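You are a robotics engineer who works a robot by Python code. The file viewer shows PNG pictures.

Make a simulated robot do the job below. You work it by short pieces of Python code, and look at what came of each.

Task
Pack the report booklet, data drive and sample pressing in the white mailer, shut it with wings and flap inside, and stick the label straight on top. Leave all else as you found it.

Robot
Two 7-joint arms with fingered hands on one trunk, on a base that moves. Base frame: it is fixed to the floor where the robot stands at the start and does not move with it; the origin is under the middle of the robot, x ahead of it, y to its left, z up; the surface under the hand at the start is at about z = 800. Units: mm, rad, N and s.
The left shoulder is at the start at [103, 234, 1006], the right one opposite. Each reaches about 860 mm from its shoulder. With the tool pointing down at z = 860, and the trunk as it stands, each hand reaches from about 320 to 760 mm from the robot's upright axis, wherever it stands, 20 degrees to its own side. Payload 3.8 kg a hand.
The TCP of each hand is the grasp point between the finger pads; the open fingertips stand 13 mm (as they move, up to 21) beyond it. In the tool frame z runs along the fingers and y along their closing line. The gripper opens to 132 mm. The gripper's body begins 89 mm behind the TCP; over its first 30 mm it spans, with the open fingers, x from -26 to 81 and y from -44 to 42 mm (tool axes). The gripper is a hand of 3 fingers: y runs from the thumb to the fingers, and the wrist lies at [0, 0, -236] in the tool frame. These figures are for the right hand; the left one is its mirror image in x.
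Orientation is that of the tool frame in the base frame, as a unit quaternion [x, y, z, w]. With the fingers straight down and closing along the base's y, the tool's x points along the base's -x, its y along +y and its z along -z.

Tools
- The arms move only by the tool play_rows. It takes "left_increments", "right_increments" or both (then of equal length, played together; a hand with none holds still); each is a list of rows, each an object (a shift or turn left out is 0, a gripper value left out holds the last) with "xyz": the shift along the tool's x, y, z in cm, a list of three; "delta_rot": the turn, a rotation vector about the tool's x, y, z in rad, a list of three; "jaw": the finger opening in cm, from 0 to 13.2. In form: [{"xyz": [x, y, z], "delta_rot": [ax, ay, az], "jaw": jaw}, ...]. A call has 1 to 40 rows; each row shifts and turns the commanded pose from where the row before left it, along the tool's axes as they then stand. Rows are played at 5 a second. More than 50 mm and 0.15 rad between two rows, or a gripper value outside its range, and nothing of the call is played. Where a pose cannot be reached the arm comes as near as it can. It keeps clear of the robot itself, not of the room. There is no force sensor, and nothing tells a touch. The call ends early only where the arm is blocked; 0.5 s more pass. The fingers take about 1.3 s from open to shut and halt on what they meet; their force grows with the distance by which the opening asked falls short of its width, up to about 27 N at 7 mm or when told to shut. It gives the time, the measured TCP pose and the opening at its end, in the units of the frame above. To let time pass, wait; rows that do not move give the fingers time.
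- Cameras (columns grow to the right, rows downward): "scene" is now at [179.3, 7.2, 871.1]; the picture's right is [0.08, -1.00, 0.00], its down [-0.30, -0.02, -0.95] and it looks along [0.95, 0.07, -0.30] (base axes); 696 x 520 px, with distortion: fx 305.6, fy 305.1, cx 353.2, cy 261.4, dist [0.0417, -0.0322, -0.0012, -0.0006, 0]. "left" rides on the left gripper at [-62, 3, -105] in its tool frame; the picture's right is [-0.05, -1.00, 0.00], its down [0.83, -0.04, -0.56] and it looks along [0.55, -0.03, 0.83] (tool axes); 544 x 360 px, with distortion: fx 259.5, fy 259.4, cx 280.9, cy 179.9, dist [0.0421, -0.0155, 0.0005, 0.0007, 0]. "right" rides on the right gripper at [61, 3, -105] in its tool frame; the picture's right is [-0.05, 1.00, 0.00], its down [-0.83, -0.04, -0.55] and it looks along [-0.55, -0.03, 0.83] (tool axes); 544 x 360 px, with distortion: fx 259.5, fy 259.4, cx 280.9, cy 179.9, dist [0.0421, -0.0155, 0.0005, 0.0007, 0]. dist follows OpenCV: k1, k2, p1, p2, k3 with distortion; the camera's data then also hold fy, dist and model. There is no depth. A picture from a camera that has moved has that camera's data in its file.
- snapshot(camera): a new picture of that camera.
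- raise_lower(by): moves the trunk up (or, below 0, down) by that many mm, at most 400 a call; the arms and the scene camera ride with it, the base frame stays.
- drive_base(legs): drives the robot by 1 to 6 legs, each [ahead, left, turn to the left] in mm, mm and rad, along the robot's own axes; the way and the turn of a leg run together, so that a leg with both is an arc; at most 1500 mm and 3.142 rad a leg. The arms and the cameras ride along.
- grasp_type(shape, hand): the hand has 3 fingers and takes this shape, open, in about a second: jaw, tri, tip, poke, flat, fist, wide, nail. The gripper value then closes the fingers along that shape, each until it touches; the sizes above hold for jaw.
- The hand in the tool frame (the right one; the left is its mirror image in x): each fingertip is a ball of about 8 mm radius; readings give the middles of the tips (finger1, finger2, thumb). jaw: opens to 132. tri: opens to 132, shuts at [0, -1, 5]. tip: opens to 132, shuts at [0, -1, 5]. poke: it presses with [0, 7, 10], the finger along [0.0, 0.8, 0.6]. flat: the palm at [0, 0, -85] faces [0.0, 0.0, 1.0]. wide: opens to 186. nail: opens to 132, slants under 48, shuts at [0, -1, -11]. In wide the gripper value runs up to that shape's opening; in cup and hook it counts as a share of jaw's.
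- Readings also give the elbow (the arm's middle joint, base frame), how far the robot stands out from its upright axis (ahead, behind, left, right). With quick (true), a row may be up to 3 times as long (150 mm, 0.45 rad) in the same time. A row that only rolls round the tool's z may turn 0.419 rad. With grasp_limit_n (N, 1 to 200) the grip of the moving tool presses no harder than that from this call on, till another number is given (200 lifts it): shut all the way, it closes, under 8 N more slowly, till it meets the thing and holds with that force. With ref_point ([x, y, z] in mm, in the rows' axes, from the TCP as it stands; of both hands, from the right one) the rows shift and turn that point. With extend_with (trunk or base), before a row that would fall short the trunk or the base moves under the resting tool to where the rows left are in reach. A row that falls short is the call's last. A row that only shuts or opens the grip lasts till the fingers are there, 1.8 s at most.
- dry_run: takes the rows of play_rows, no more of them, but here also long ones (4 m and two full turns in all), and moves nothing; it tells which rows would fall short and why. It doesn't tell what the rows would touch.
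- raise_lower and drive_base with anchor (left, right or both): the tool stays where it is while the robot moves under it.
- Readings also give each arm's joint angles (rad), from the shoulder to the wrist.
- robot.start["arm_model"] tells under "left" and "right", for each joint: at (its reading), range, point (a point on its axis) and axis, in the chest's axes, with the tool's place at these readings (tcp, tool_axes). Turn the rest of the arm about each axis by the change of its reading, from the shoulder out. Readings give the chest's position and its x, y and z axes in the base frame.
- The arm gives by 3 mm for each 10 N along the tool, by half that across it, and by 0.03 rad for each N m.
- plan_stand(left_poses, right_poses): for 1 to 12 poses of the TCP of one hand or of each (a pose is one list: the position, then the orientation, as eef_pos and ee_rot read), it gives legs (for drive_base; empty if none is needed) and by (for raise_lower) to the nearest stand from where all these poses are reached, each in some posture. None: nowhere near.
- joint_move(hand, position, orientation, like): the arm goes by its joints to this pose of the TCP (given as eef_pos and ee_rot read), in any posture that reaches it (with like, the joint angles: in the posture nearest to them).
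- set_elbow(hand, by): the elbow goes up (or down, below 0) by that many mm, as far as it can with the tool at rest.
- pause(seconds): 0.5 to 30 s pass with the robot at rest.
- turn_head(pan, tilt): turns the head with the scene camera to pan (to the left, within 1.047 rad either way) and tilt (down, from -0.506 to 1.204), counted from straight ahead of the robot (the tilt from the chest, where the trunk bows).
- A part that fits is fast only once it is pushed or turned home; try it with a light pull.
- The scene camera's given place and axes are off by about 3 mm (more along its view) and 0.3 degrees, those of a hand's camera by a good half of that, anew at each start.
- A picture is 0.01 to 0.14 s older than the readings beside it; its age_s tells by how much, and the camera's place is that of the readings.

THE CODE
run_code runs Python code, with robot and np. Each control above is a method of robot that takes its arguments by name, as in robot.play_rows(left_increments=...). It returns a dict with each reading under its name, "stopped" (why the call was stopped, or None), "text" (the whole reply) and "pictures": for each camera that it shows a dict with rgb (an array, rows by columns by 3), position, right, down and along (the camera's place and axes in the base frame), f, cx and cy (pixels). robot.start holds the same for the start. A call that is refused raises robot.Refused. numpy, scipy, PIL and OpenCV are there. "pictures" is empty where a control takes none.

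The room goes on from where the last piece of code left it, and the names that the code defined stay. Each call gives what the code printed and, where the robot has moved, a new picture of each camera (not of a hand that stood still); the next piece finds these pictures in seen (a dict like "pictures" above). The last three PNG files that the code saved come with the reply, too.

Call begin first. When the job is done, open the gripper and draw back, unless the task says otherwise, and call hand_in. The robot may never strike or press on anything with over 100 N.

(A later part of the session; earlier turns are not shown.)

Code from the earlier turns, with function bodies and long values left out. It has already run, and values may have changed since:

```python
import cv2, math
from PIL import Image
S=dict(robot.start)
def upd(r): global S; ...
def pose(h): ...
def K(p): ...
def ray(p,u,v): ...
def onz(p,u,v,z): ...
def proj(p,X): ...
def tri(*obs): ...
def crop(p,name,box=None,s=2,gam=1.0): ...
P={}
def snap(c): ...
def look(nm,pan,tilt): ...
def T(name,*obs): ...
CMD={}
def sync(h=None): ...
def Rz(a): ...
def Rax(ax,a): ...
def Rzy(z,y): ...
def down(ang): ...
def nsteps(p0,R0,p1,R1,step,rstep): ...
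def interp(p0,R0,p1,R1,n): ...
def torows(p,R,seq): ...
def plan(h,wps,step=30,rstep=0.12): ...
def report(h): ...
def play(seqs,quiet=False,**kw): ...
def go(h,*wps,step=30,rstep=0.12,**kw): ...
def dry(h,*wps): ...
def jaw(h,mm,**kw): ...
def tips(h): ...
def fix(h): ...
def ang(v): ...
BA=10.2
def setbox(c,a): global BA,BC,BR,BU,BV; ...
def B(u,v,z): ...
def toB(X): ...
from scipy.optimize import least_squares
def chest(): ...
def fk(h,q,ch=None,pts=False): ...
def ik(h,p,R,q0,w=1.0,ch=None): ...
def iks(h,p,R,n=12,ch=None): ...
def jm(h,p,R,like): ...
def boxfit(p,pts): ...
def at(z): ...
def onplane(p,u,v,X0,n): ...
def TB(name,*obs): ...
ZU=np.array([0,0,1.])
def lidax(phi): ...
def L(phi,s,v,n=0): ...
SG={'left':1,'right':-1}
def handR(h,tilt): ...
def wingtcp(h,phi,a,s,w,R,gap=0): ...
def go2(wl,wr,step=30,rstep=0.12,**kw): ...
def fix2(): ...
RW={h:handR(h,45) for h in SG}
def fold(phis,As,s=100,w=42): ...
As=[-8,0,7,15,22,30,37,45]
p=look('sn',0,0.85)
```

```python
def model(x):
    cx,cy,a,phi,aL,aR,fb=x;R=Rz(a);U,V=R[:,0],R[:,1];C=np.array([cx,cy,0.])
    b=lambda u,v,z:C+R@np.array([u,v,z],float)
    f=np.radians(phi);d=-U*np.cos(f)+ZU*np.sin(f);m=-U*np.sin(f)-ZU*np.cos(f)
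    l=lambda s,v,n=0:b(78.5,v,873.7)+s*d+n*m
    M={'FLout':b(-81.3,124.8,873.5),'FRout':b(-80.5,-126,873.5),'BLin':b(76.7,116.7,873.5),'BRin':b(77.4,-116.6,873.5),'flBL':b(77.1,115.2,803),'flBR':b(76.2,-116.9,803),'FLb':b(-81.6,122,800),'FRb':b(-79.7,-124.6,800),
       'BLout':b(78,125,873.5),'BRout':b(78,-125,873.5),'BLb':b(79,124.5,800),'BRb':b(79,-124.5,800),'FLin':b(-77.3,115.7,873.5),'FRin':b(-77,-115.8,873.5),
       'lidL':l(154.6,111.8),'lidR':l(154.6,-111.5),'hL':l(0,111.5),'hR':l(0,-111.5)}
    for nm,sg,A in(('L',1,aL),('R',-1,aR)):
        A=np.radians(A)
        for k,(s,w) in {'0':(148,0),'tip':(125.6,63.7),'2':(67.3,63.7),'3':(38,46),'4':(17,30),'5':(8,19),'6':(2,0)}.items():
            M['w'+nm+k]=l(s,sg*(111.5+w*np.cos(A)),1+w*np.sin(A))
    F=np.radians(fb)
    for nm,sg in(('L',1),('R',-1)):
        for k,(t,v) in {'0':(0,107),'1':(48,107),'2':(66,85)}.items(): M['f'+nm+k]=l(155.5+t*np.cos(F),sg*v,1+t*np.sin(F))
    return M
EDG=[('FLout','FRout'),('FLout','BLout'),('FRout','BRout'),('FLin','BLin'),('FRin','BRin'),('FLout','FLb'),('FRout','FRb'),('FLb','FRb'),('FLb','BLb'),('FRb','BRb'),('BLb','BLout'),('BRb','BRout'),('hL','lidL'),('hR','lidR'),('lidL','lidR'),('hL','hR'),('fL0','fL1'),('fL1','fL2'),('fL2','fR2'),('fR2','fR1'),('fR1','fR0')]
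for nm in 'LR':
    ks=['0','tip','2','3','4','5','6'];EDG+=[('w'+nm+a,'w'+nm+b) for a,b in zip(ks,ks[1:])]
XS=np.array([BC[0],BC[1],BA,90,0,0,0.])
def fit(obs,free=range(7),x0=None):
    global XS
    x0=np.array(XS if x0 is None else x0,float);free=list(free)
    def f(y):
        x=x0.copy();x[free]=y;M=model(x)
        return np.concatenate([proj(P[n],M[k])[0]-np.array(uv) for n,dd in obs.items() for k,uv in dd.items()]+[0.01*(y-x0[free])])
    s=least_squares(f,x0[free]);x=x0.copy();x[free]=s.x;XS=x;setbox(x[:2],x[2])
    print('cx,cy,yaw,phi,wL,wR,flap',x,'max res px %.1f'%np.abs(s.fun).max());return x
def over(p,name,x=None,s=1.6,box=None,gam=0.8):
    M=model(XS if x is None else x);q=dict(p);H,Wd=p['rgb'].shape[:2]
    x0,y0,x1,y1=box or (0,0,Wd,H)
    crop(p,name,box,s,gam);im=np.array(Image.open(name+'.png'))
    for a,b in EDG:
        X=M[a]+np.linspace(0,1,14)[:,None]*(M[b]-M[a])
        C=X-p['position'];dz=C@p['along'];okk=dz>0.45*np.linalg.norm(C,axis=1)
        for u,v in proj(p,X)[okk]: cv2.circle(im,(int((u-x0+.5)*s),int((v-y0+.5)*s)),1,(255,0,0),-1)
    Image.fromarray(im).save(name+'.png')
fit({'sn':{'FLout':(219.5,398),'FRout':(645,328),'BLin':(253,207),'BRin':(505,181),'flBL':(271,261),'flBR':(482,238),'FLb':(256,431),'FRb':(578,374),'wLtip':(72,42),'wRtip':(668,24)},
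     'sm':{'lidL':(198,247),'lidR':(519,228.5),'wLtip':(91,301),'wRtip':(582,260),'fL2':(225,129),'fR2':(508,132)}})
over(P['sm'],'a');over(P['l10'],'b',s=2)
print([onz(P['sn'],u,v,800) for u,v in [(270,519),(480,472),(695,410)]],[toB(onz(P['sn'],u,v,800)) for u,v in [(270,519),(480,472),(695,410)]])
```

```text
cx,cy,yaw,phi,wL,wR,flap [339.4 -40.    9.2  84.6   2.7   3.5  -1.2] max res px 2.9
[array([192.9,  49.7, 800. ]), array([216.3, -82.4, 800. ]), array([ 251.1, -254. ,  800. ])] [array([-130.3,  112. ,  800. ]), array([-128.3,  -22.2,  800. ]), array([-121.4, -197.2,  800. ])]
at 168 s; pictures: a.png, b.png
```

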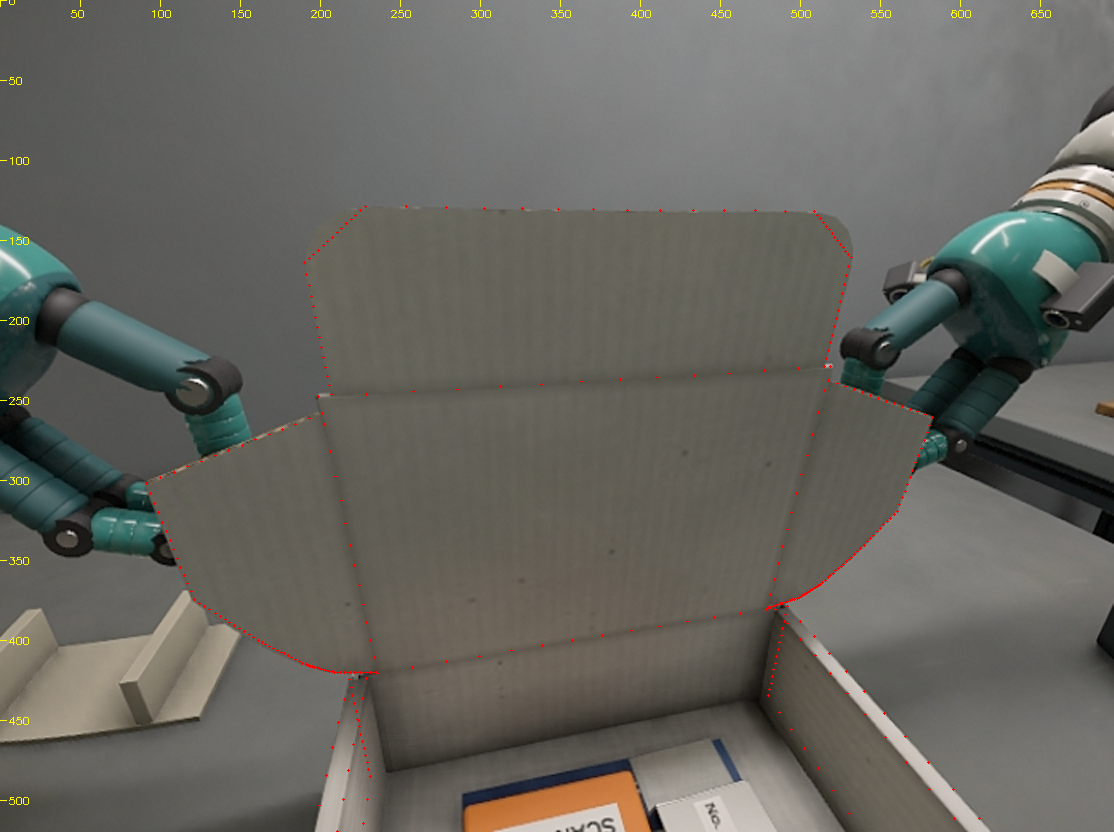

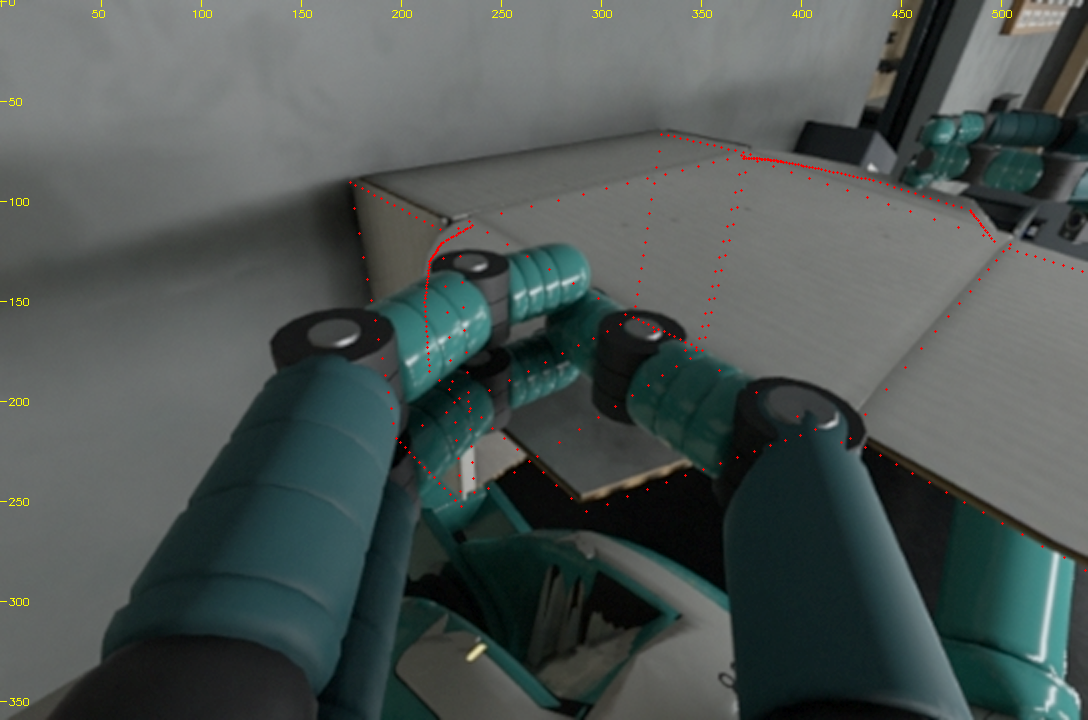

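```python
go2(*[[(CMD[h][0]+BU*20,RW[h]),(CMD[h][0]+BU*20+SG[h]*BV*70+ZU*20,RW[h])] for h in SG],step=15)
p=look('so',-0.05,0.55)
over(p,'a')
```

```text
left at [410.6 203.7 992.6] err [ 1.   1.4 -1.4] rot err 0.6 deg gap 0.0 j [ 0.54  1.14 -0.21  1.98 -1.32  1.31 -0.73] elb [136.0, 517.6, 1069.9]
right at [ 485.4 -244.1  994.8] err [ 0.  -0.4  0.8] rot err 0.2 deg gap 0.0 j [ 1.    1.1  -0.63  1.35 -1.07  1.56 -1.33] elb [229.0, -482.7, 1123.8]
at 171 s; pictures: scene, right, left, a.png
```

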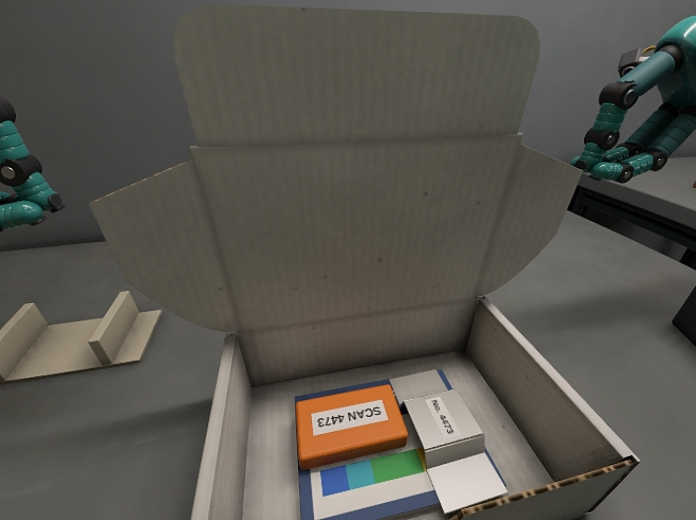

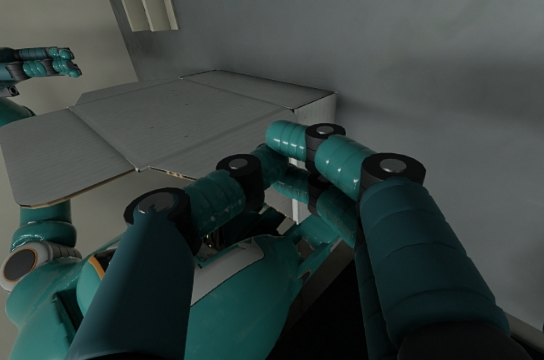

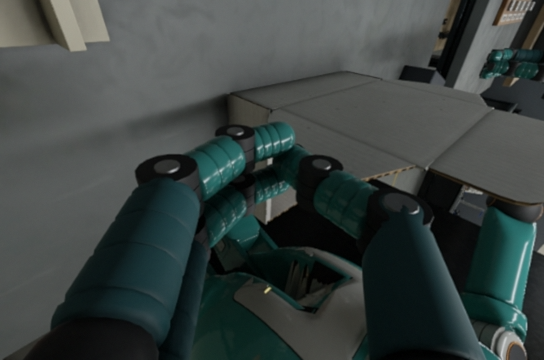

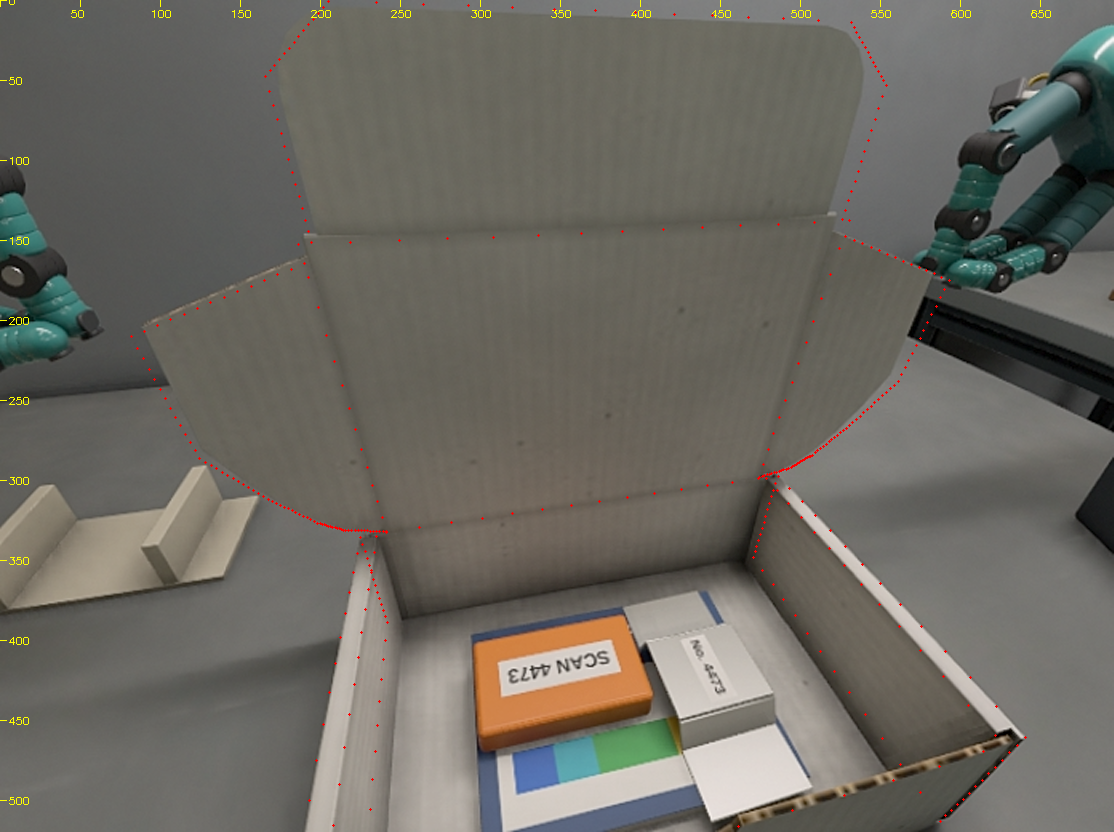

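```python
fit({'so':{'FRout':(640,460),'BLin':(237,335),'BRin':(478,299),'flBL':(251,386),'flBR':(466,351),'FRb':(589,514),'wLtip':(89,204),'wRtip':(582,169),'lidL':(190,147),'lidR':(521,133.5)}},free=range(6))
sync()
Rh=down(270+BA)
go('right',(B(20,-250,1000),handR('right',20),36),(B(-45,-135,930),Rh),(B(-45,-120.5,900),Rh),step=25)
fix('right')
go('right',(B(-45,-120.5,861),Rh),step=10)
P['r18']=snap('right')
over(look('sp',-0.35,0.8),'a')
```

```text
cx,cy,yaw,phi,wL,wR,flap [339.3 -40.3   9.2  88.6   3.1   1.   -1.2] max res px 1.9
right at [ 313.  -166.7  901.1] err [-1.  -0.3  1.1] rot err 0.2 deg gap 34.6 j [ 1.07  1.02 -0.99  2.31 -1.79  1.67 -0.28] elb [248.1, -457.3, 1111.7]
right at [ 313.8 -165.6  900.4] err [-0.2  0.8  0.4] rot err 0.2 deg gap 34.6 j [ 1.07  1.02 -1.    2.31 -1.8   1.67 -0.29] elb [246.9, -457.4, 1108.6]
right at [ 311.3 -166.4  860.1] err [-2.7  0.  -0.9] rot err 0.3 deg gap 34.6 j [ 1.    0.99 -1.06  2.27 -1.91  1.62 -0.31] elb [242.3, -456.1, 1091.9]
at 177 s; pictures: scene, right, a.png
```

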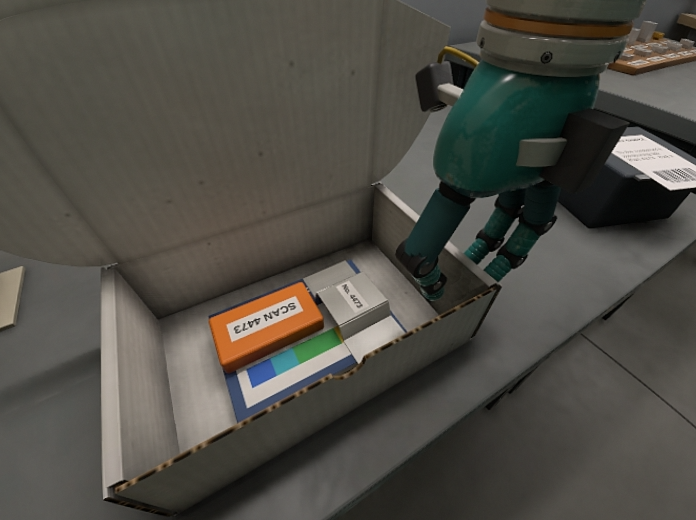

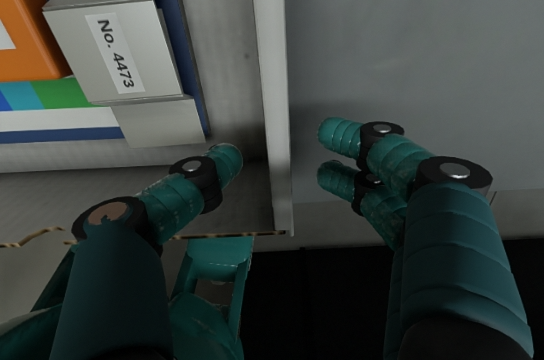

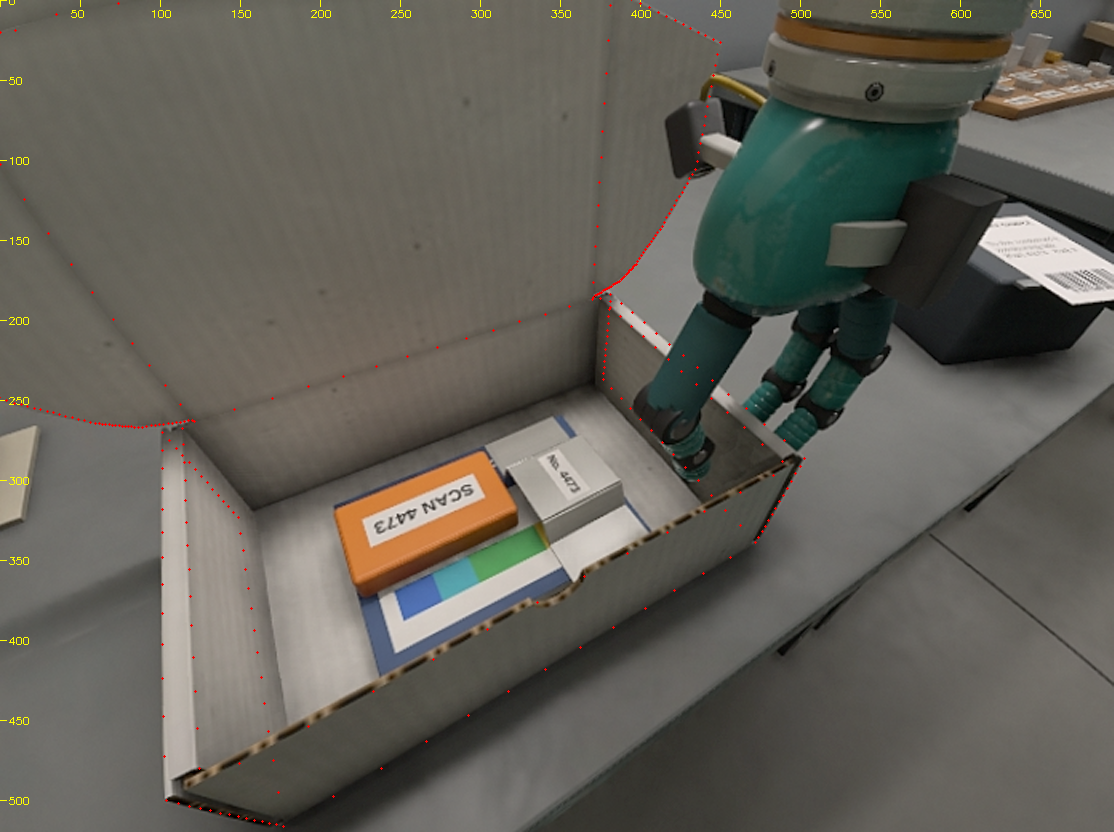

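```python
jaw('right',0,grasp_limit_n=15)
go('right',(CMD['right'][0]+BU*40,Rh),step=6)
XS[:2]+=BU[:2]*40;setbox(XS[:2],XS[2])
go('left',(B(118,230,975),RW['left']),(wingtcp('left',89,0,80,48,RW['left'],12),RW['left']),step=20)
p=look('sq',0.0,0.65)
over(p,'a')
```

```text
right gap 5.2 [[11.4, 12.2, 4.9], [-11.5, 11.4, 4.8], [0.0, -8.6, 3.9]]
right at [ 352.8 -159.2  860.1] err [-0.7  0.9 -0.9] rot err 0.5 deg gap 5.2 j [ 1.05  0.94 -1.05  2.12 -1.88  1.61 -0.41] elb [258.5, -439.3, 1093.7]
left at [462.3 143.3 955.6] err [-0.5 -0.5  1. ] rot err 0.5 deg gap 0.0 j [ 0.73  0.94 -0.43  1.81 -1.5   1.27 -0.7 ] elb [197.2, 471.4, 1044.5]
at 184 s; pictures: scene, right, left, a.png
```

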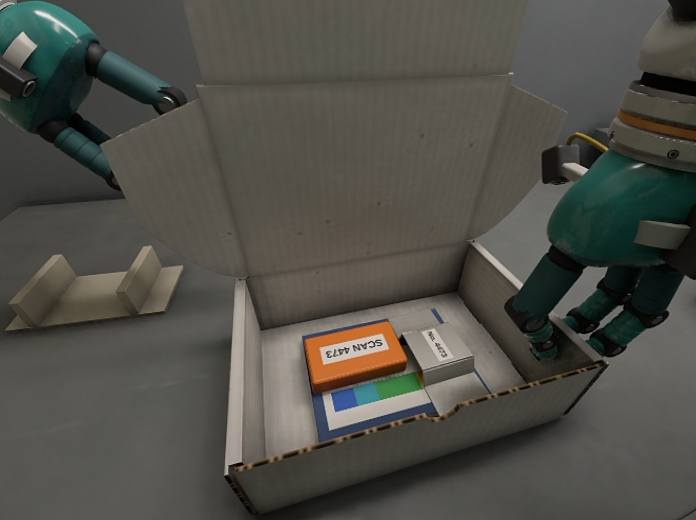

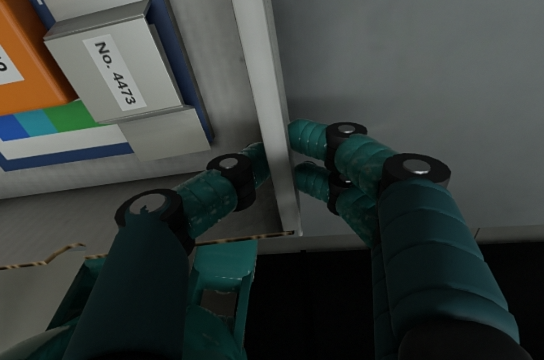

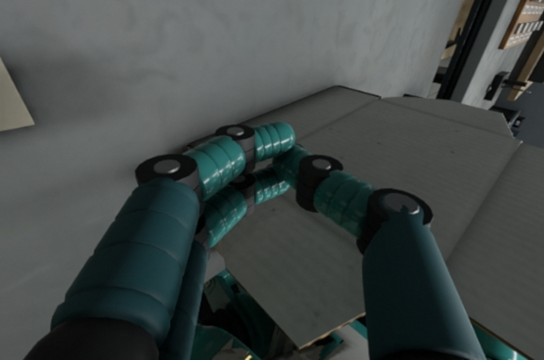

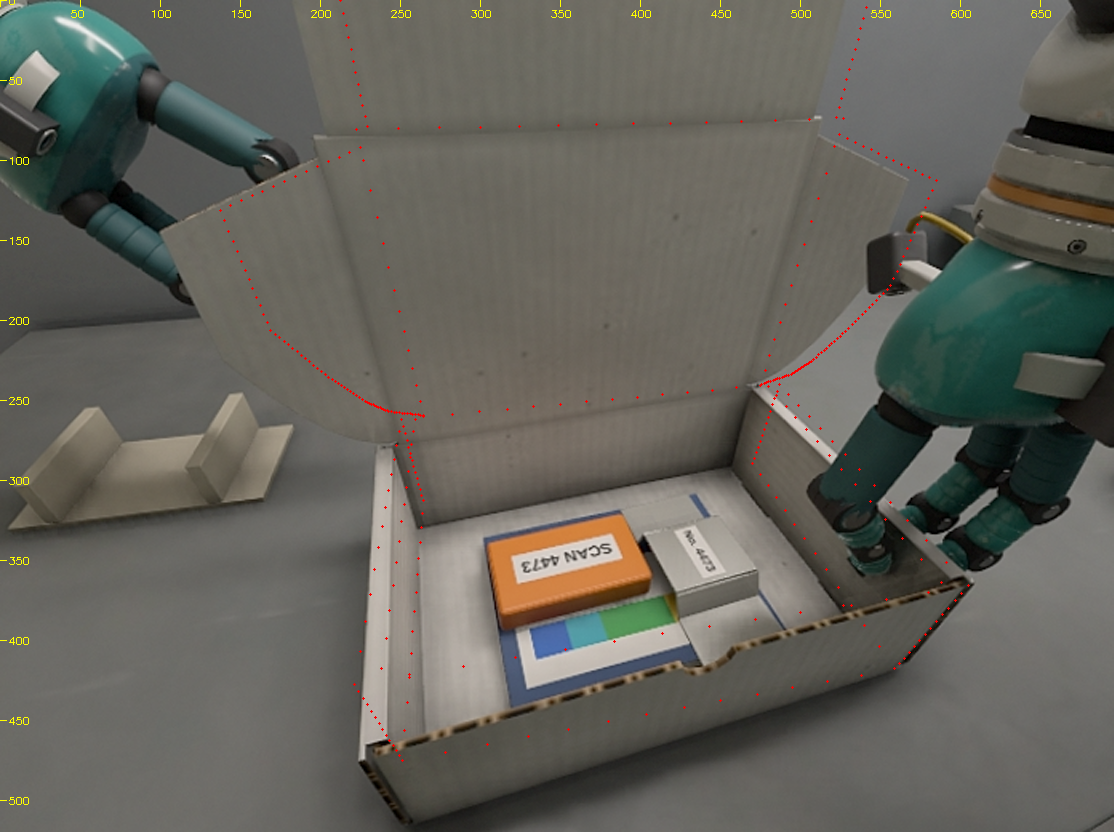

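```python
go('left',(CMD['left'][0]+BV*90+ZU*30,RW['left']),step=25)
go('right',(CMD['right'][0],Rz(-13)@Rh),rstep=0.03)
jaw('right',40)
go('right',(CMD['right'][0]+ZU*60,None),(B(-20,-250,980),Rh),step=20)
p=look('sr',-0.05,0.7)
over(p,'a')
```

```text
left at [447.7 232.  984.6] err [-0.7 -0.7  0. ] rot err 0.5 deg gap 0.0 j [ 0.61  1.11 -0.24  1.79 -1.31  1.37 -0.85] elb [158.4, 509.9, 1070.4]
right at [ 352.3 -159.4  859.5] err [-1.2  0.7 -1.5] rot err 0.5 deg gap 5.3 j [ 1.03  0.94 -1.03  2.12 -1.89  1.63 -0.19] elb [253.8, -444.0, 1090.0]
right gap 38.8 [[11.9, 28.0, 5.8], [-11.8, 28.1, 5.4], [0.3, -28.5, 4.8]]
right at [ 398.3 -283.7  978.7] err [-0.5  0.2 -1.3] rot err 0.3 deg gap 38.9 j [ 1.09  1.29 -0.79  2.02 -1.56  1.7  -0.78] elb [202.3, -503.9, 1176.7]
at 192 s; pictures: scene, right, left, a.png
```

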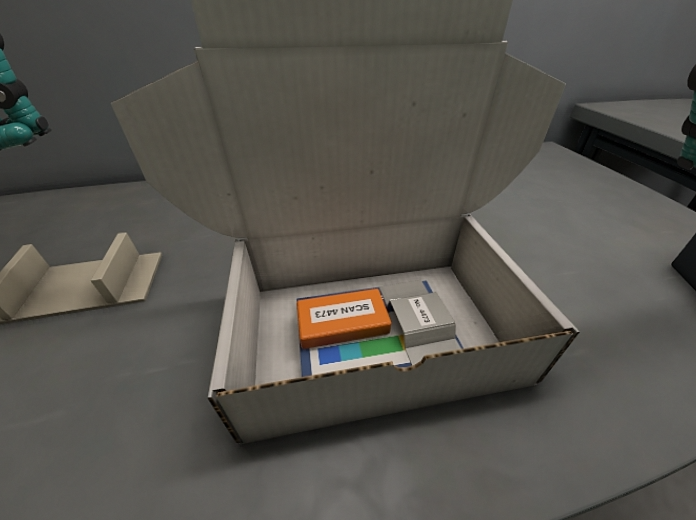

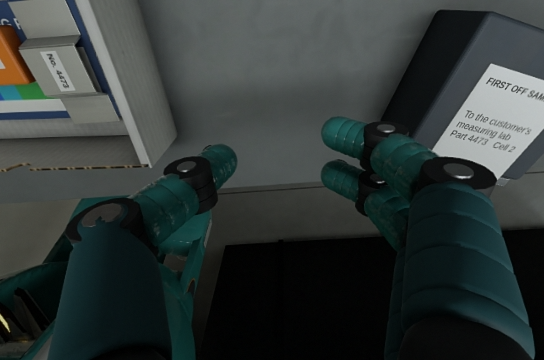

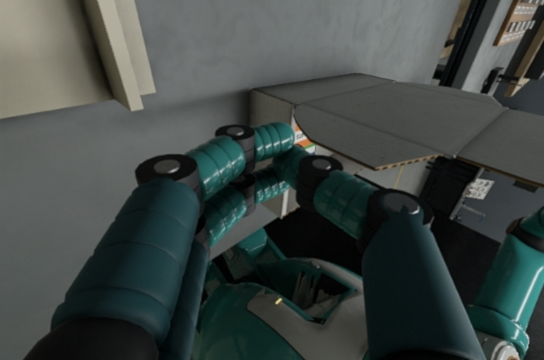

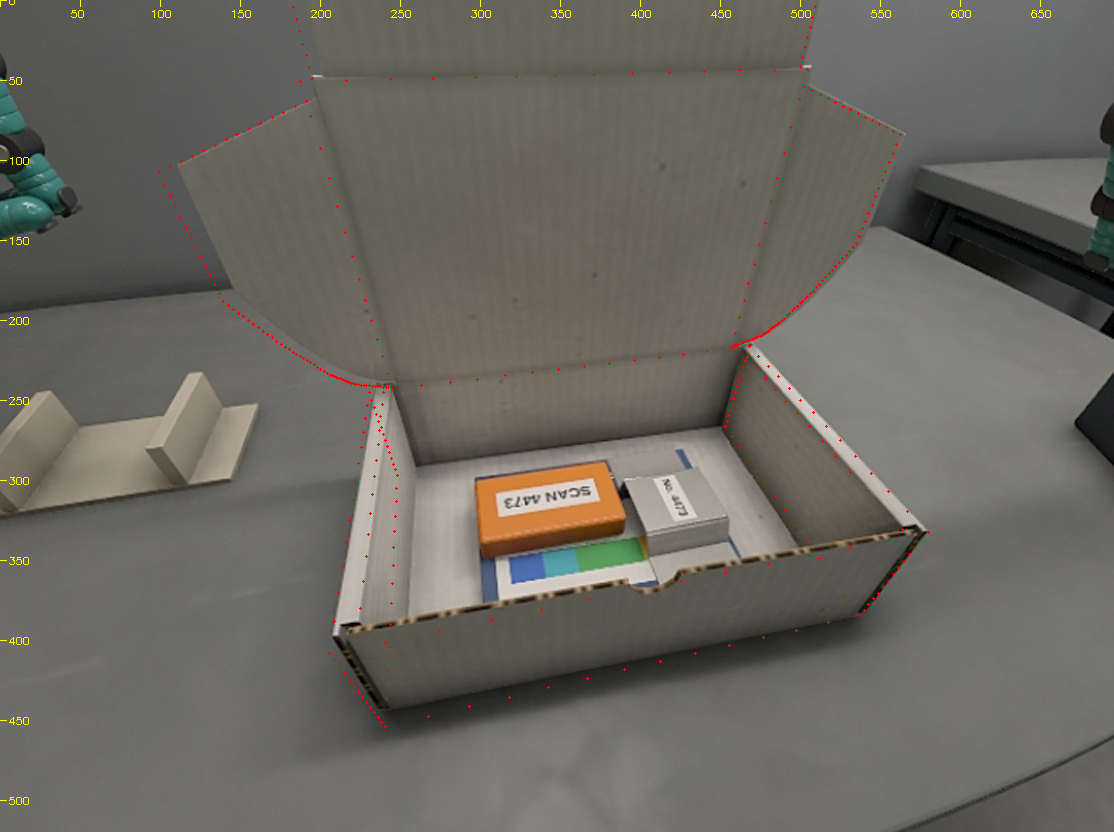

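```python
fit({'sr':{'FLout':(207.5,398),'FRout':(579.5,332.5),'BLin':(245,241),'BRin':(463,217),'flBL':(260,291),'flBR':(451,266),'FLb':(240,444),'FRb':(536,385),'wLtip':(110,103),'wRtip':(566,83),'lidL':(195,47),'lidR':(506,41.5)}},free=range(6))
def wframe(h,phi,a):
    sg=SG[h];d,m=lidax(phi);A=np.radians(a)
    return d,sg*BV*np.cos(A)+m*np.sin(A),-sg*BV*np.sin(A)+m*np.cos(A)
def wpinch(h,phi,a,s=105,w=42,tilt=30,back=0):
    d,e,f=wframe(h,phi,a);t=np.radians(tilt)
    z=-d*np.cos(t)-e*np.sin(t);R=Rzy(z,-f)
    return L(phi,s,SG[h]*111.5)+w*e-z*(4+back),R
sync()
for h in SG:
    dry(h,wpinch(h,89,0,back=70),wpinch(h,89,0),*[wpinch(h,89,a) for a in (30,60,90,105)],*[wpinch(h,f,95,tilt=30-(89-f)) for f in (70,50,35)])
    for a in(0,105):
        q,er=ik(h,*wpinch(h,89,a),S[h+'_joint angles'],0.5);print(a,np.round(q,2),er,[x.round() for x in fk(h,q,None,True)[2][3:6]])
```

```text
cx,cy,yaw,phi,wL,wR,flap [382.1 -35.2   7.7  89.8   3.8   2.2  -1.2] max res px 1.5
DRY left left hand would fall short: row 9 (row 9: the arm would meet the robot's body; short by 4.0 mm and 0.0 rad; the last pose is in reach with the trunk moved by -250.0 mm; with extend_with the robot looks for a place from which the rows are in reach)
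left fingertips at the last pose, as now bent (base frame): [[347.0, 72.0, 906.0], [326.0, 67.0, 894.0], [337.0, 63.0, 902.0]]
0 [ 0.9  0.9 -0.5  1.9 -1.6  1.5 -2. ] 0.0018615850889771993 [array([ 235.,  457., 1080.]), array([ 311.,  399., 1110.]), array([ 418.,  246., 1187.])]
105 [ 1.4  0.6 -1.1  2.2 -2.1  2.   0.5] 0.005304347869403426 [array([ 335.,  316., 1149.]), array([ 340.,  217., 1158.]), array([ 290.,   23., 1184.])]
DRY right every row is in reach
right fingertips at the last pose, as now bent (base frame): [[379.0, -174.0, 903.0], [358.0, -175.0, 891.0], [363.0, -118.0, 902.0]]
0 [ 1.   1.  -0.6  1.6 -1.4  1.6 -2.5] 0.0037706407791488787 [array([ 250., -454., 1110.]), array([ 341., -418., 1129.]), array([ 492., -296., 1187.])]
105 [ 1.2  0.8 -0.9  2.3 -2.2  1.9  0. ] 0.0025301026802151713 [array([ 289., -406., 1115.]), array([ 316., -311., 1135.]), array([ 309., -115., 1184.])]
at 192 s; pictures: scene
```

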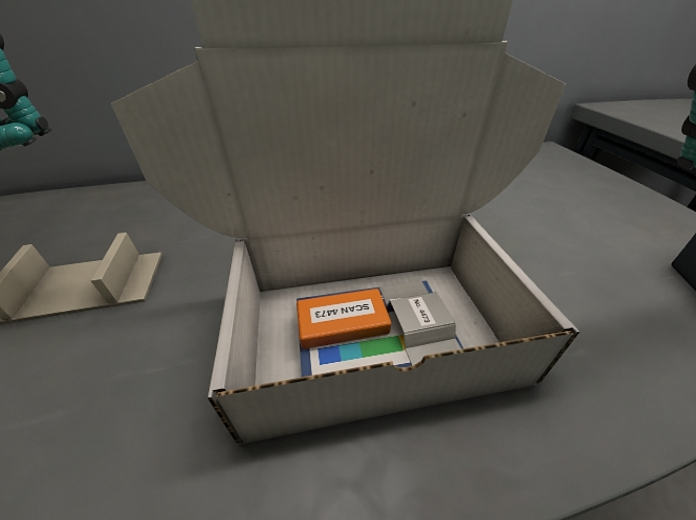

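```python
upd(robot.play_rows(left_increments=[{'jaw':3.6}],right_increments=[{'jaw':3.6}]))
go2(*[[(B(80,SG[h]*250,1050),wpinch(h,89.8,0)[1]),wpinch(h,89.8,3,back=60)] for h in SG])
fix2()
go2(*[[wpinch(h,89.8,3,back=0)] for h in SG],step=12)
over(look('ss',-0.08,0.45),'a')
```

```text
left at [ 430.4  158.7 1036. ] err [-0.7  0.1  1.6] rot err 0.1 deg gap 36.4 j [ 0.94  1.   -0.37  1.97 -1.51  1.61 -1.95] elb [232.2, 469.9, 1095.2]
right at [ 483.4 -207.4 1033.1] err [ 2.5  1.4 -1.3] rot err 0.4 deg gap 35.3 j [ 1.13  1.08 -0.62  1.57 -1.3   1.6  -2.51] elb [243.4, -468.2, 1145.9]
left at [ 430.9  157.2 1034.3] err [-0.2 -1.4 -0.1] rot err 0.2 deg gap 36.4 j [ 0.94  1.   -0.38  1.97 -1.52  1.61 -1.95] elb [229.9, 468.5, 1094.6]
right at [ 480.1 -210.8 1035.7] err [-0.8 -2.   1.3] rot err 0.2 deg gap 35.3 j [ 1.12  1.1  -0.61  1.59 -1.3   1.6  -2.51] elb [245.2, -472.8, 1148.3]
left at [437.4 128.8 981.5] err [ 0.6 -0.3 -1. ] rot err 0.2 deg gap 36.4 j [ 0.89  0.9  -0.46  1.95 -1.66  1.54 -1.96] elb [234.4, 449.3, 1064.2]
right at [ 477.2 -180.3  984.1] err [-1.4 -1.4  1.6] rot err 0.1 deg gap 35.3 j [ 1.06  1.03 -0.66  1.63 -1.38  1.5  -2.48] elb [245.2, -459.9, 1121.9]
at 199 s; pictures: scene, right, left, a.png
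```

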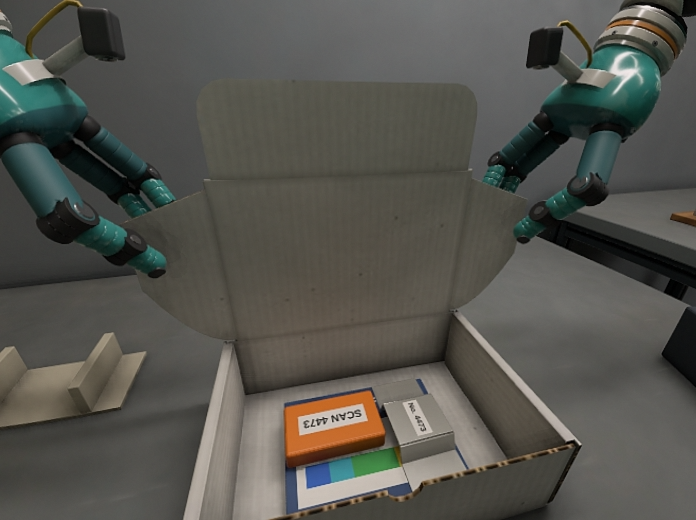

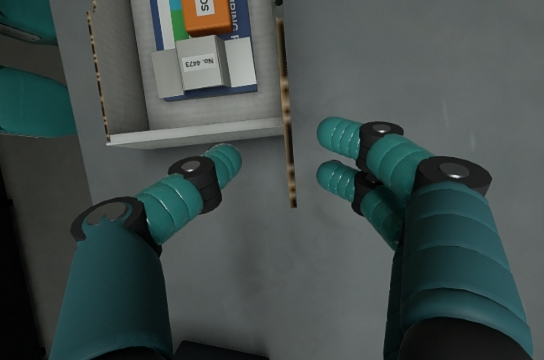

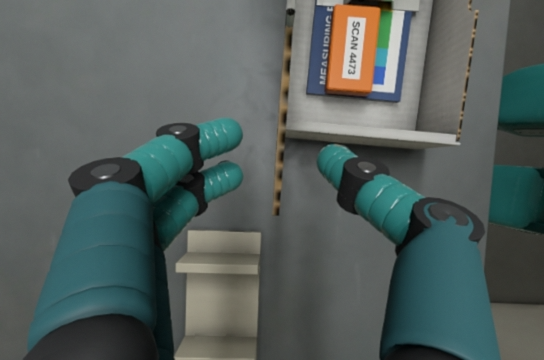

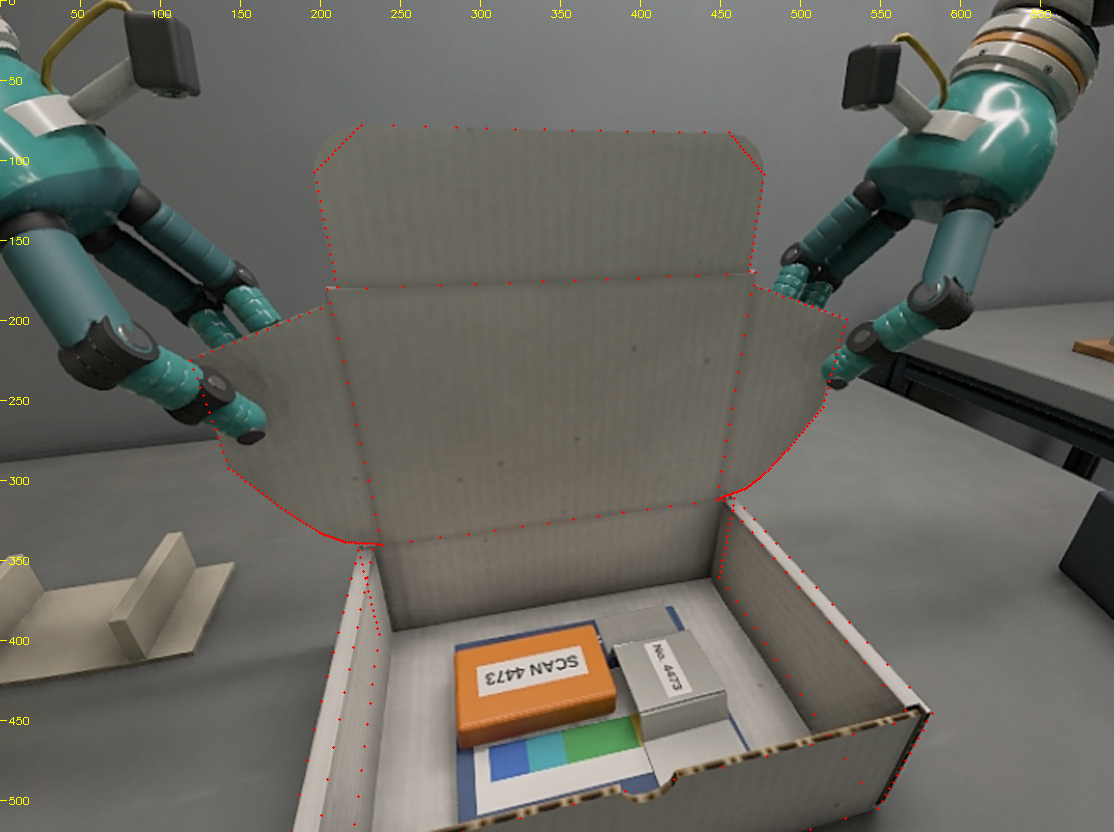

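```python
go2(*[[(CMD[h][0]+BU*(2 if h=='right' else 0.5),None)] for h in SG],quiet=True)
upd(robot.play_rows(left_increments=[{'jaw':0}],right_increments=[{'jaw':0}],grasp_limit_n=22))
print(S['left_finger_gap'],S['right_finger_gap'],S['left_fingertips'],S['right_fingertips'])
OFF={h:CMD[h][0]-wpinch(h,89.8,3)[0] for h in SG}
def swing(states,**kw):
    return play({h:[(wpinch(h,*st)[0]+OFF[h],wpinch(h,*st)[1]) for st in states] for h in SG},**kw)
swing([(89.8,a) for a in np.linspace(7,40,9)])
x=XS.copy();x[4:6]=40
P['st']=snap('scene');over(P['st'],'a',x)
```

```text
0.1 0.0 [[-12.6, 6.7, 5.1], [12.0, 9.2, 5.5], [0.5, -6.0, 3.8]] [[11.5, 8.1, 5.1], [-12.4, 9.3, 4.8], [-0.3, -5.3, 3.7]]
left at [413.6 116.8 982.7] err [0.6 1.2 0.3] rot err 0.2 deg gap 0.1 j [ 0.85  0.87 -0.51  2.29 -2.05  1.62 -1.07] elb [228.0, 445.6, 1047.5]
right at [ 451.2 -173.6  983.2] err [-2.3 -1.6  0.8] rot err 0.5 deg gap 0.0 j [ 0.92  1.19 -0.64  2.07 -1.68  1.25 -1.59] elb [200.6, -503.9, 1126.1]
at 204 s; pictures: scene, right, left, a.png
```

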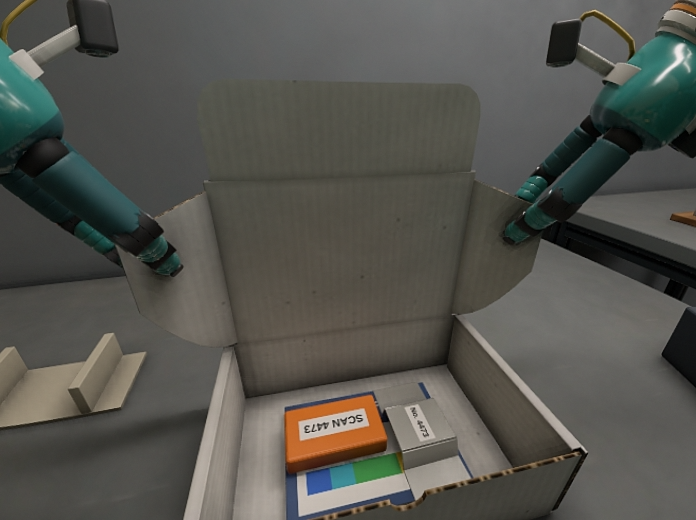

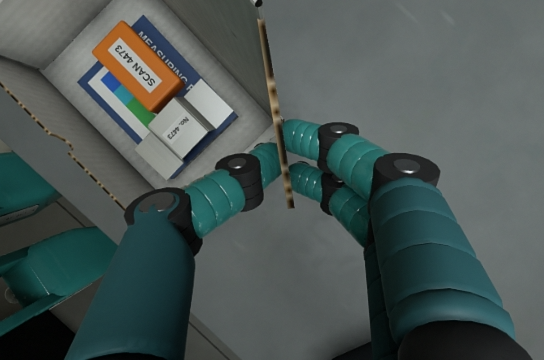

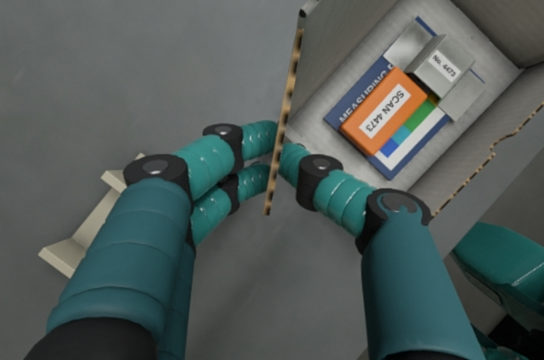

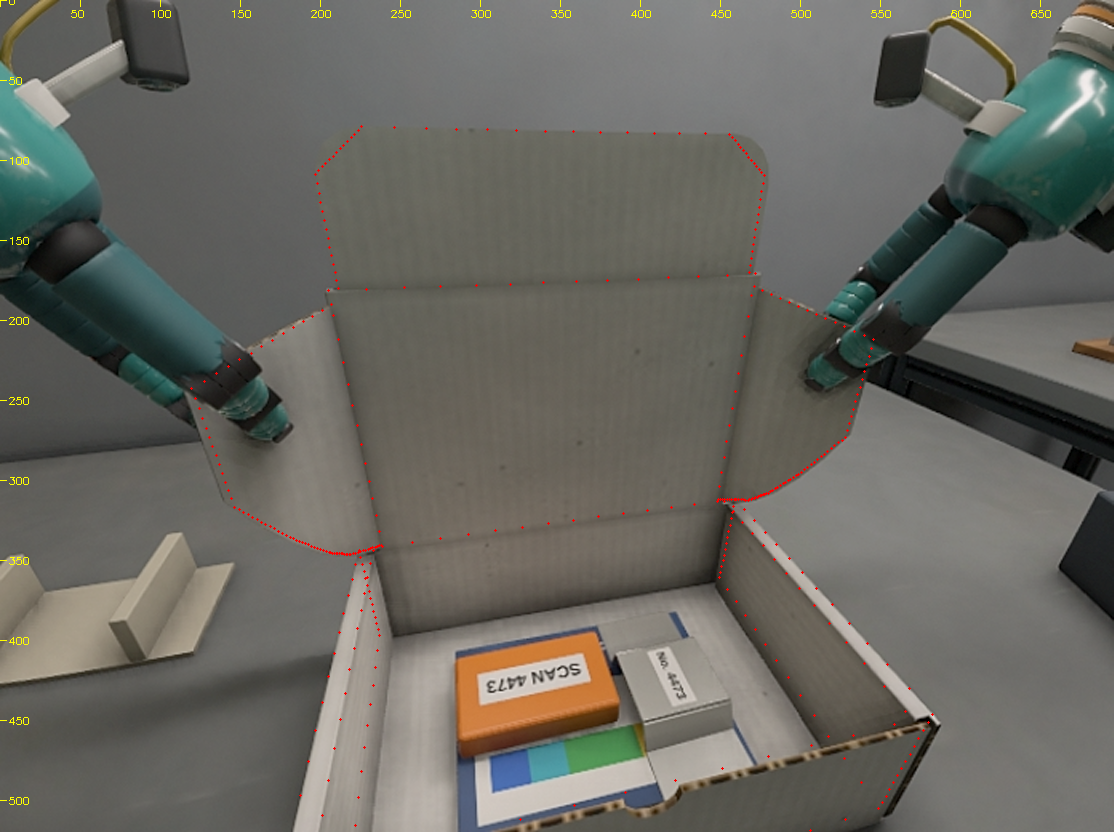

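```python
swing([(89.8,a) for a in np.linspace(44,80,9)])
P['su']=snap('scene');x=XS.copy();x[4:6]=80;over(P['su'],'b',x)
swing([(89.8,a) for a in np.linspace(84,105,6)])
P['sv']=snap('scene');x[4:6]=105;over(P['sv'],'a',x)
```

```text
left at [402.   87.1 982.3] err [ 0.4 -0.6 -0. ] rot err 0.6 deg gap 0.1 j [ 1.25  0.78 -0.99  2.34 -2.23  1.84  0.  ] elb [305.9, 383.8, 1121.4]
right at [ 432.  -150.1  984.1] err [-3.1 -1.9  1.8] rot err 0.5 deg gap 0.0 j [ 1.01  1.03 -0.74  2.32 -2.14  1.57 -0.55] elb [241.5, -463.4, 1109.6]
left at [404.5  69.5 982.2] err [-0.4  0.5 -0.1] rot err 0.4 deg gap 0.1 j [ 1.58  0.67 -1.29  2.16 -2.03  1.84  0.59] elb [336.1, 319.8, 1195.0]
right at [ 431.  -130.5  983.3] err [-2.4 -1.3  1. ] rot err 0.6 deg gap 0.0 j [ 1.24  0.87 -0.98  2.28 -2.21  1.81  0.05] elb [294.2, -406.9, 1132.5]
at 208 s; pictures: scene, right, left, b.png, a.png
```

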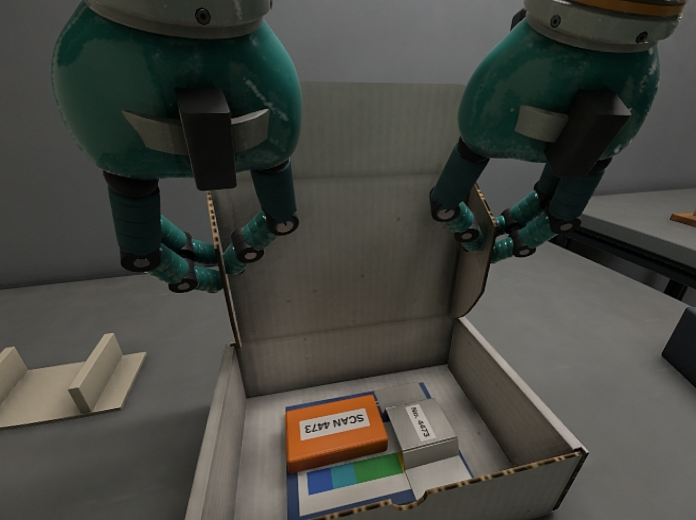

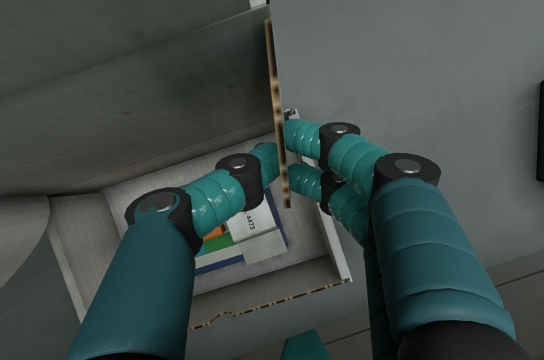

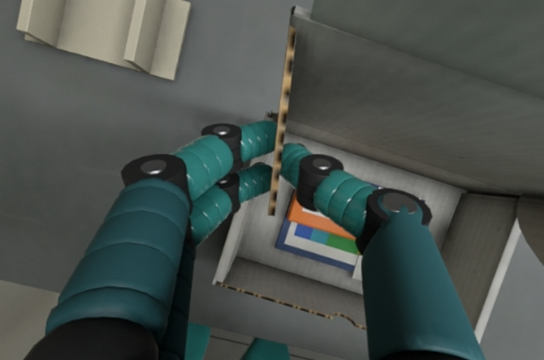

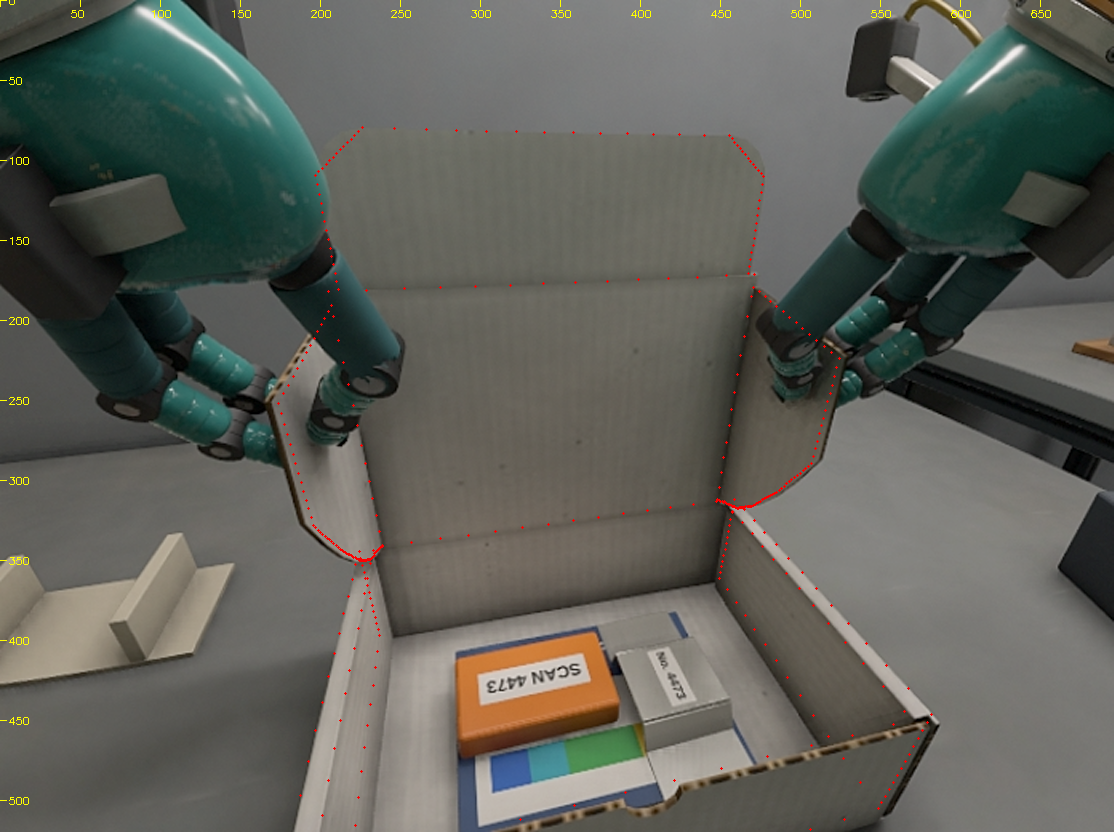

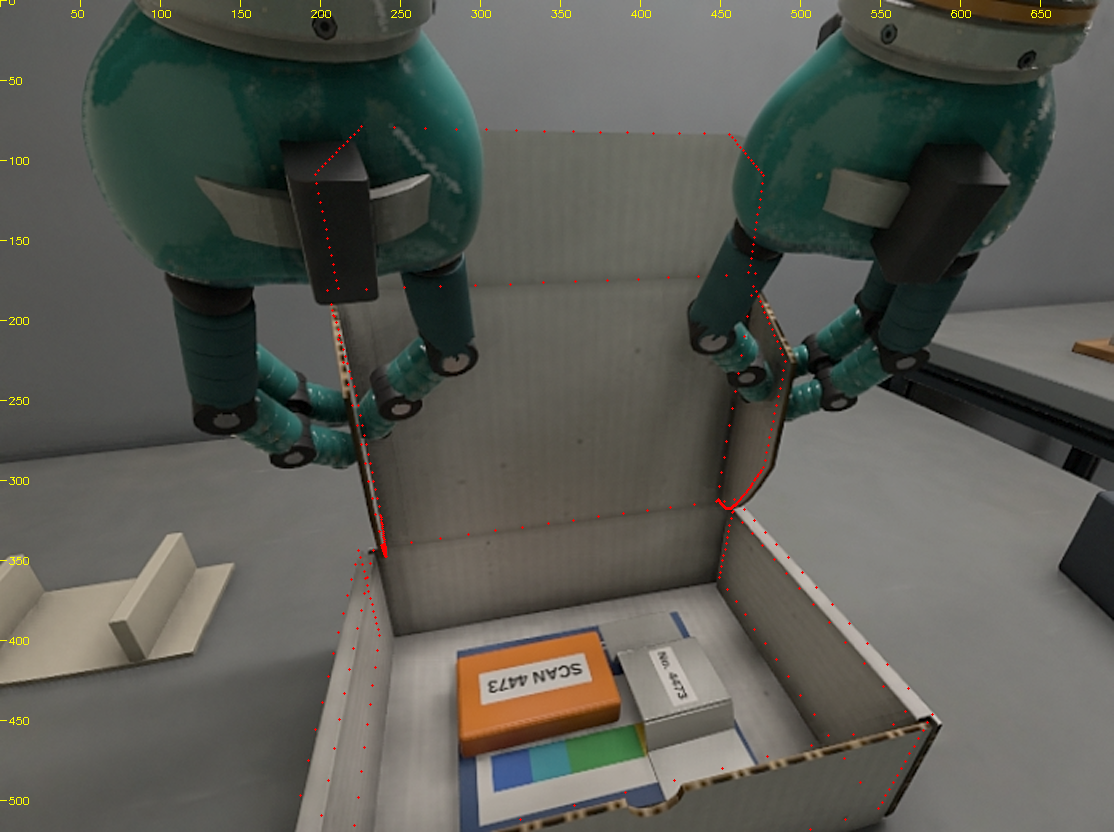

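```python
upd(robot.play_rows(left_increments=[{'jaw':6.5}],right_increments=[{'jaw':6.5}]))
upd(robot.pause(seconds=1.5))
P['sw']=snap('scene');x[4:6]=80;over(P['sw'],'a',x)
```

```text
at 211 s; pictures: scene, right, left, a.png
```

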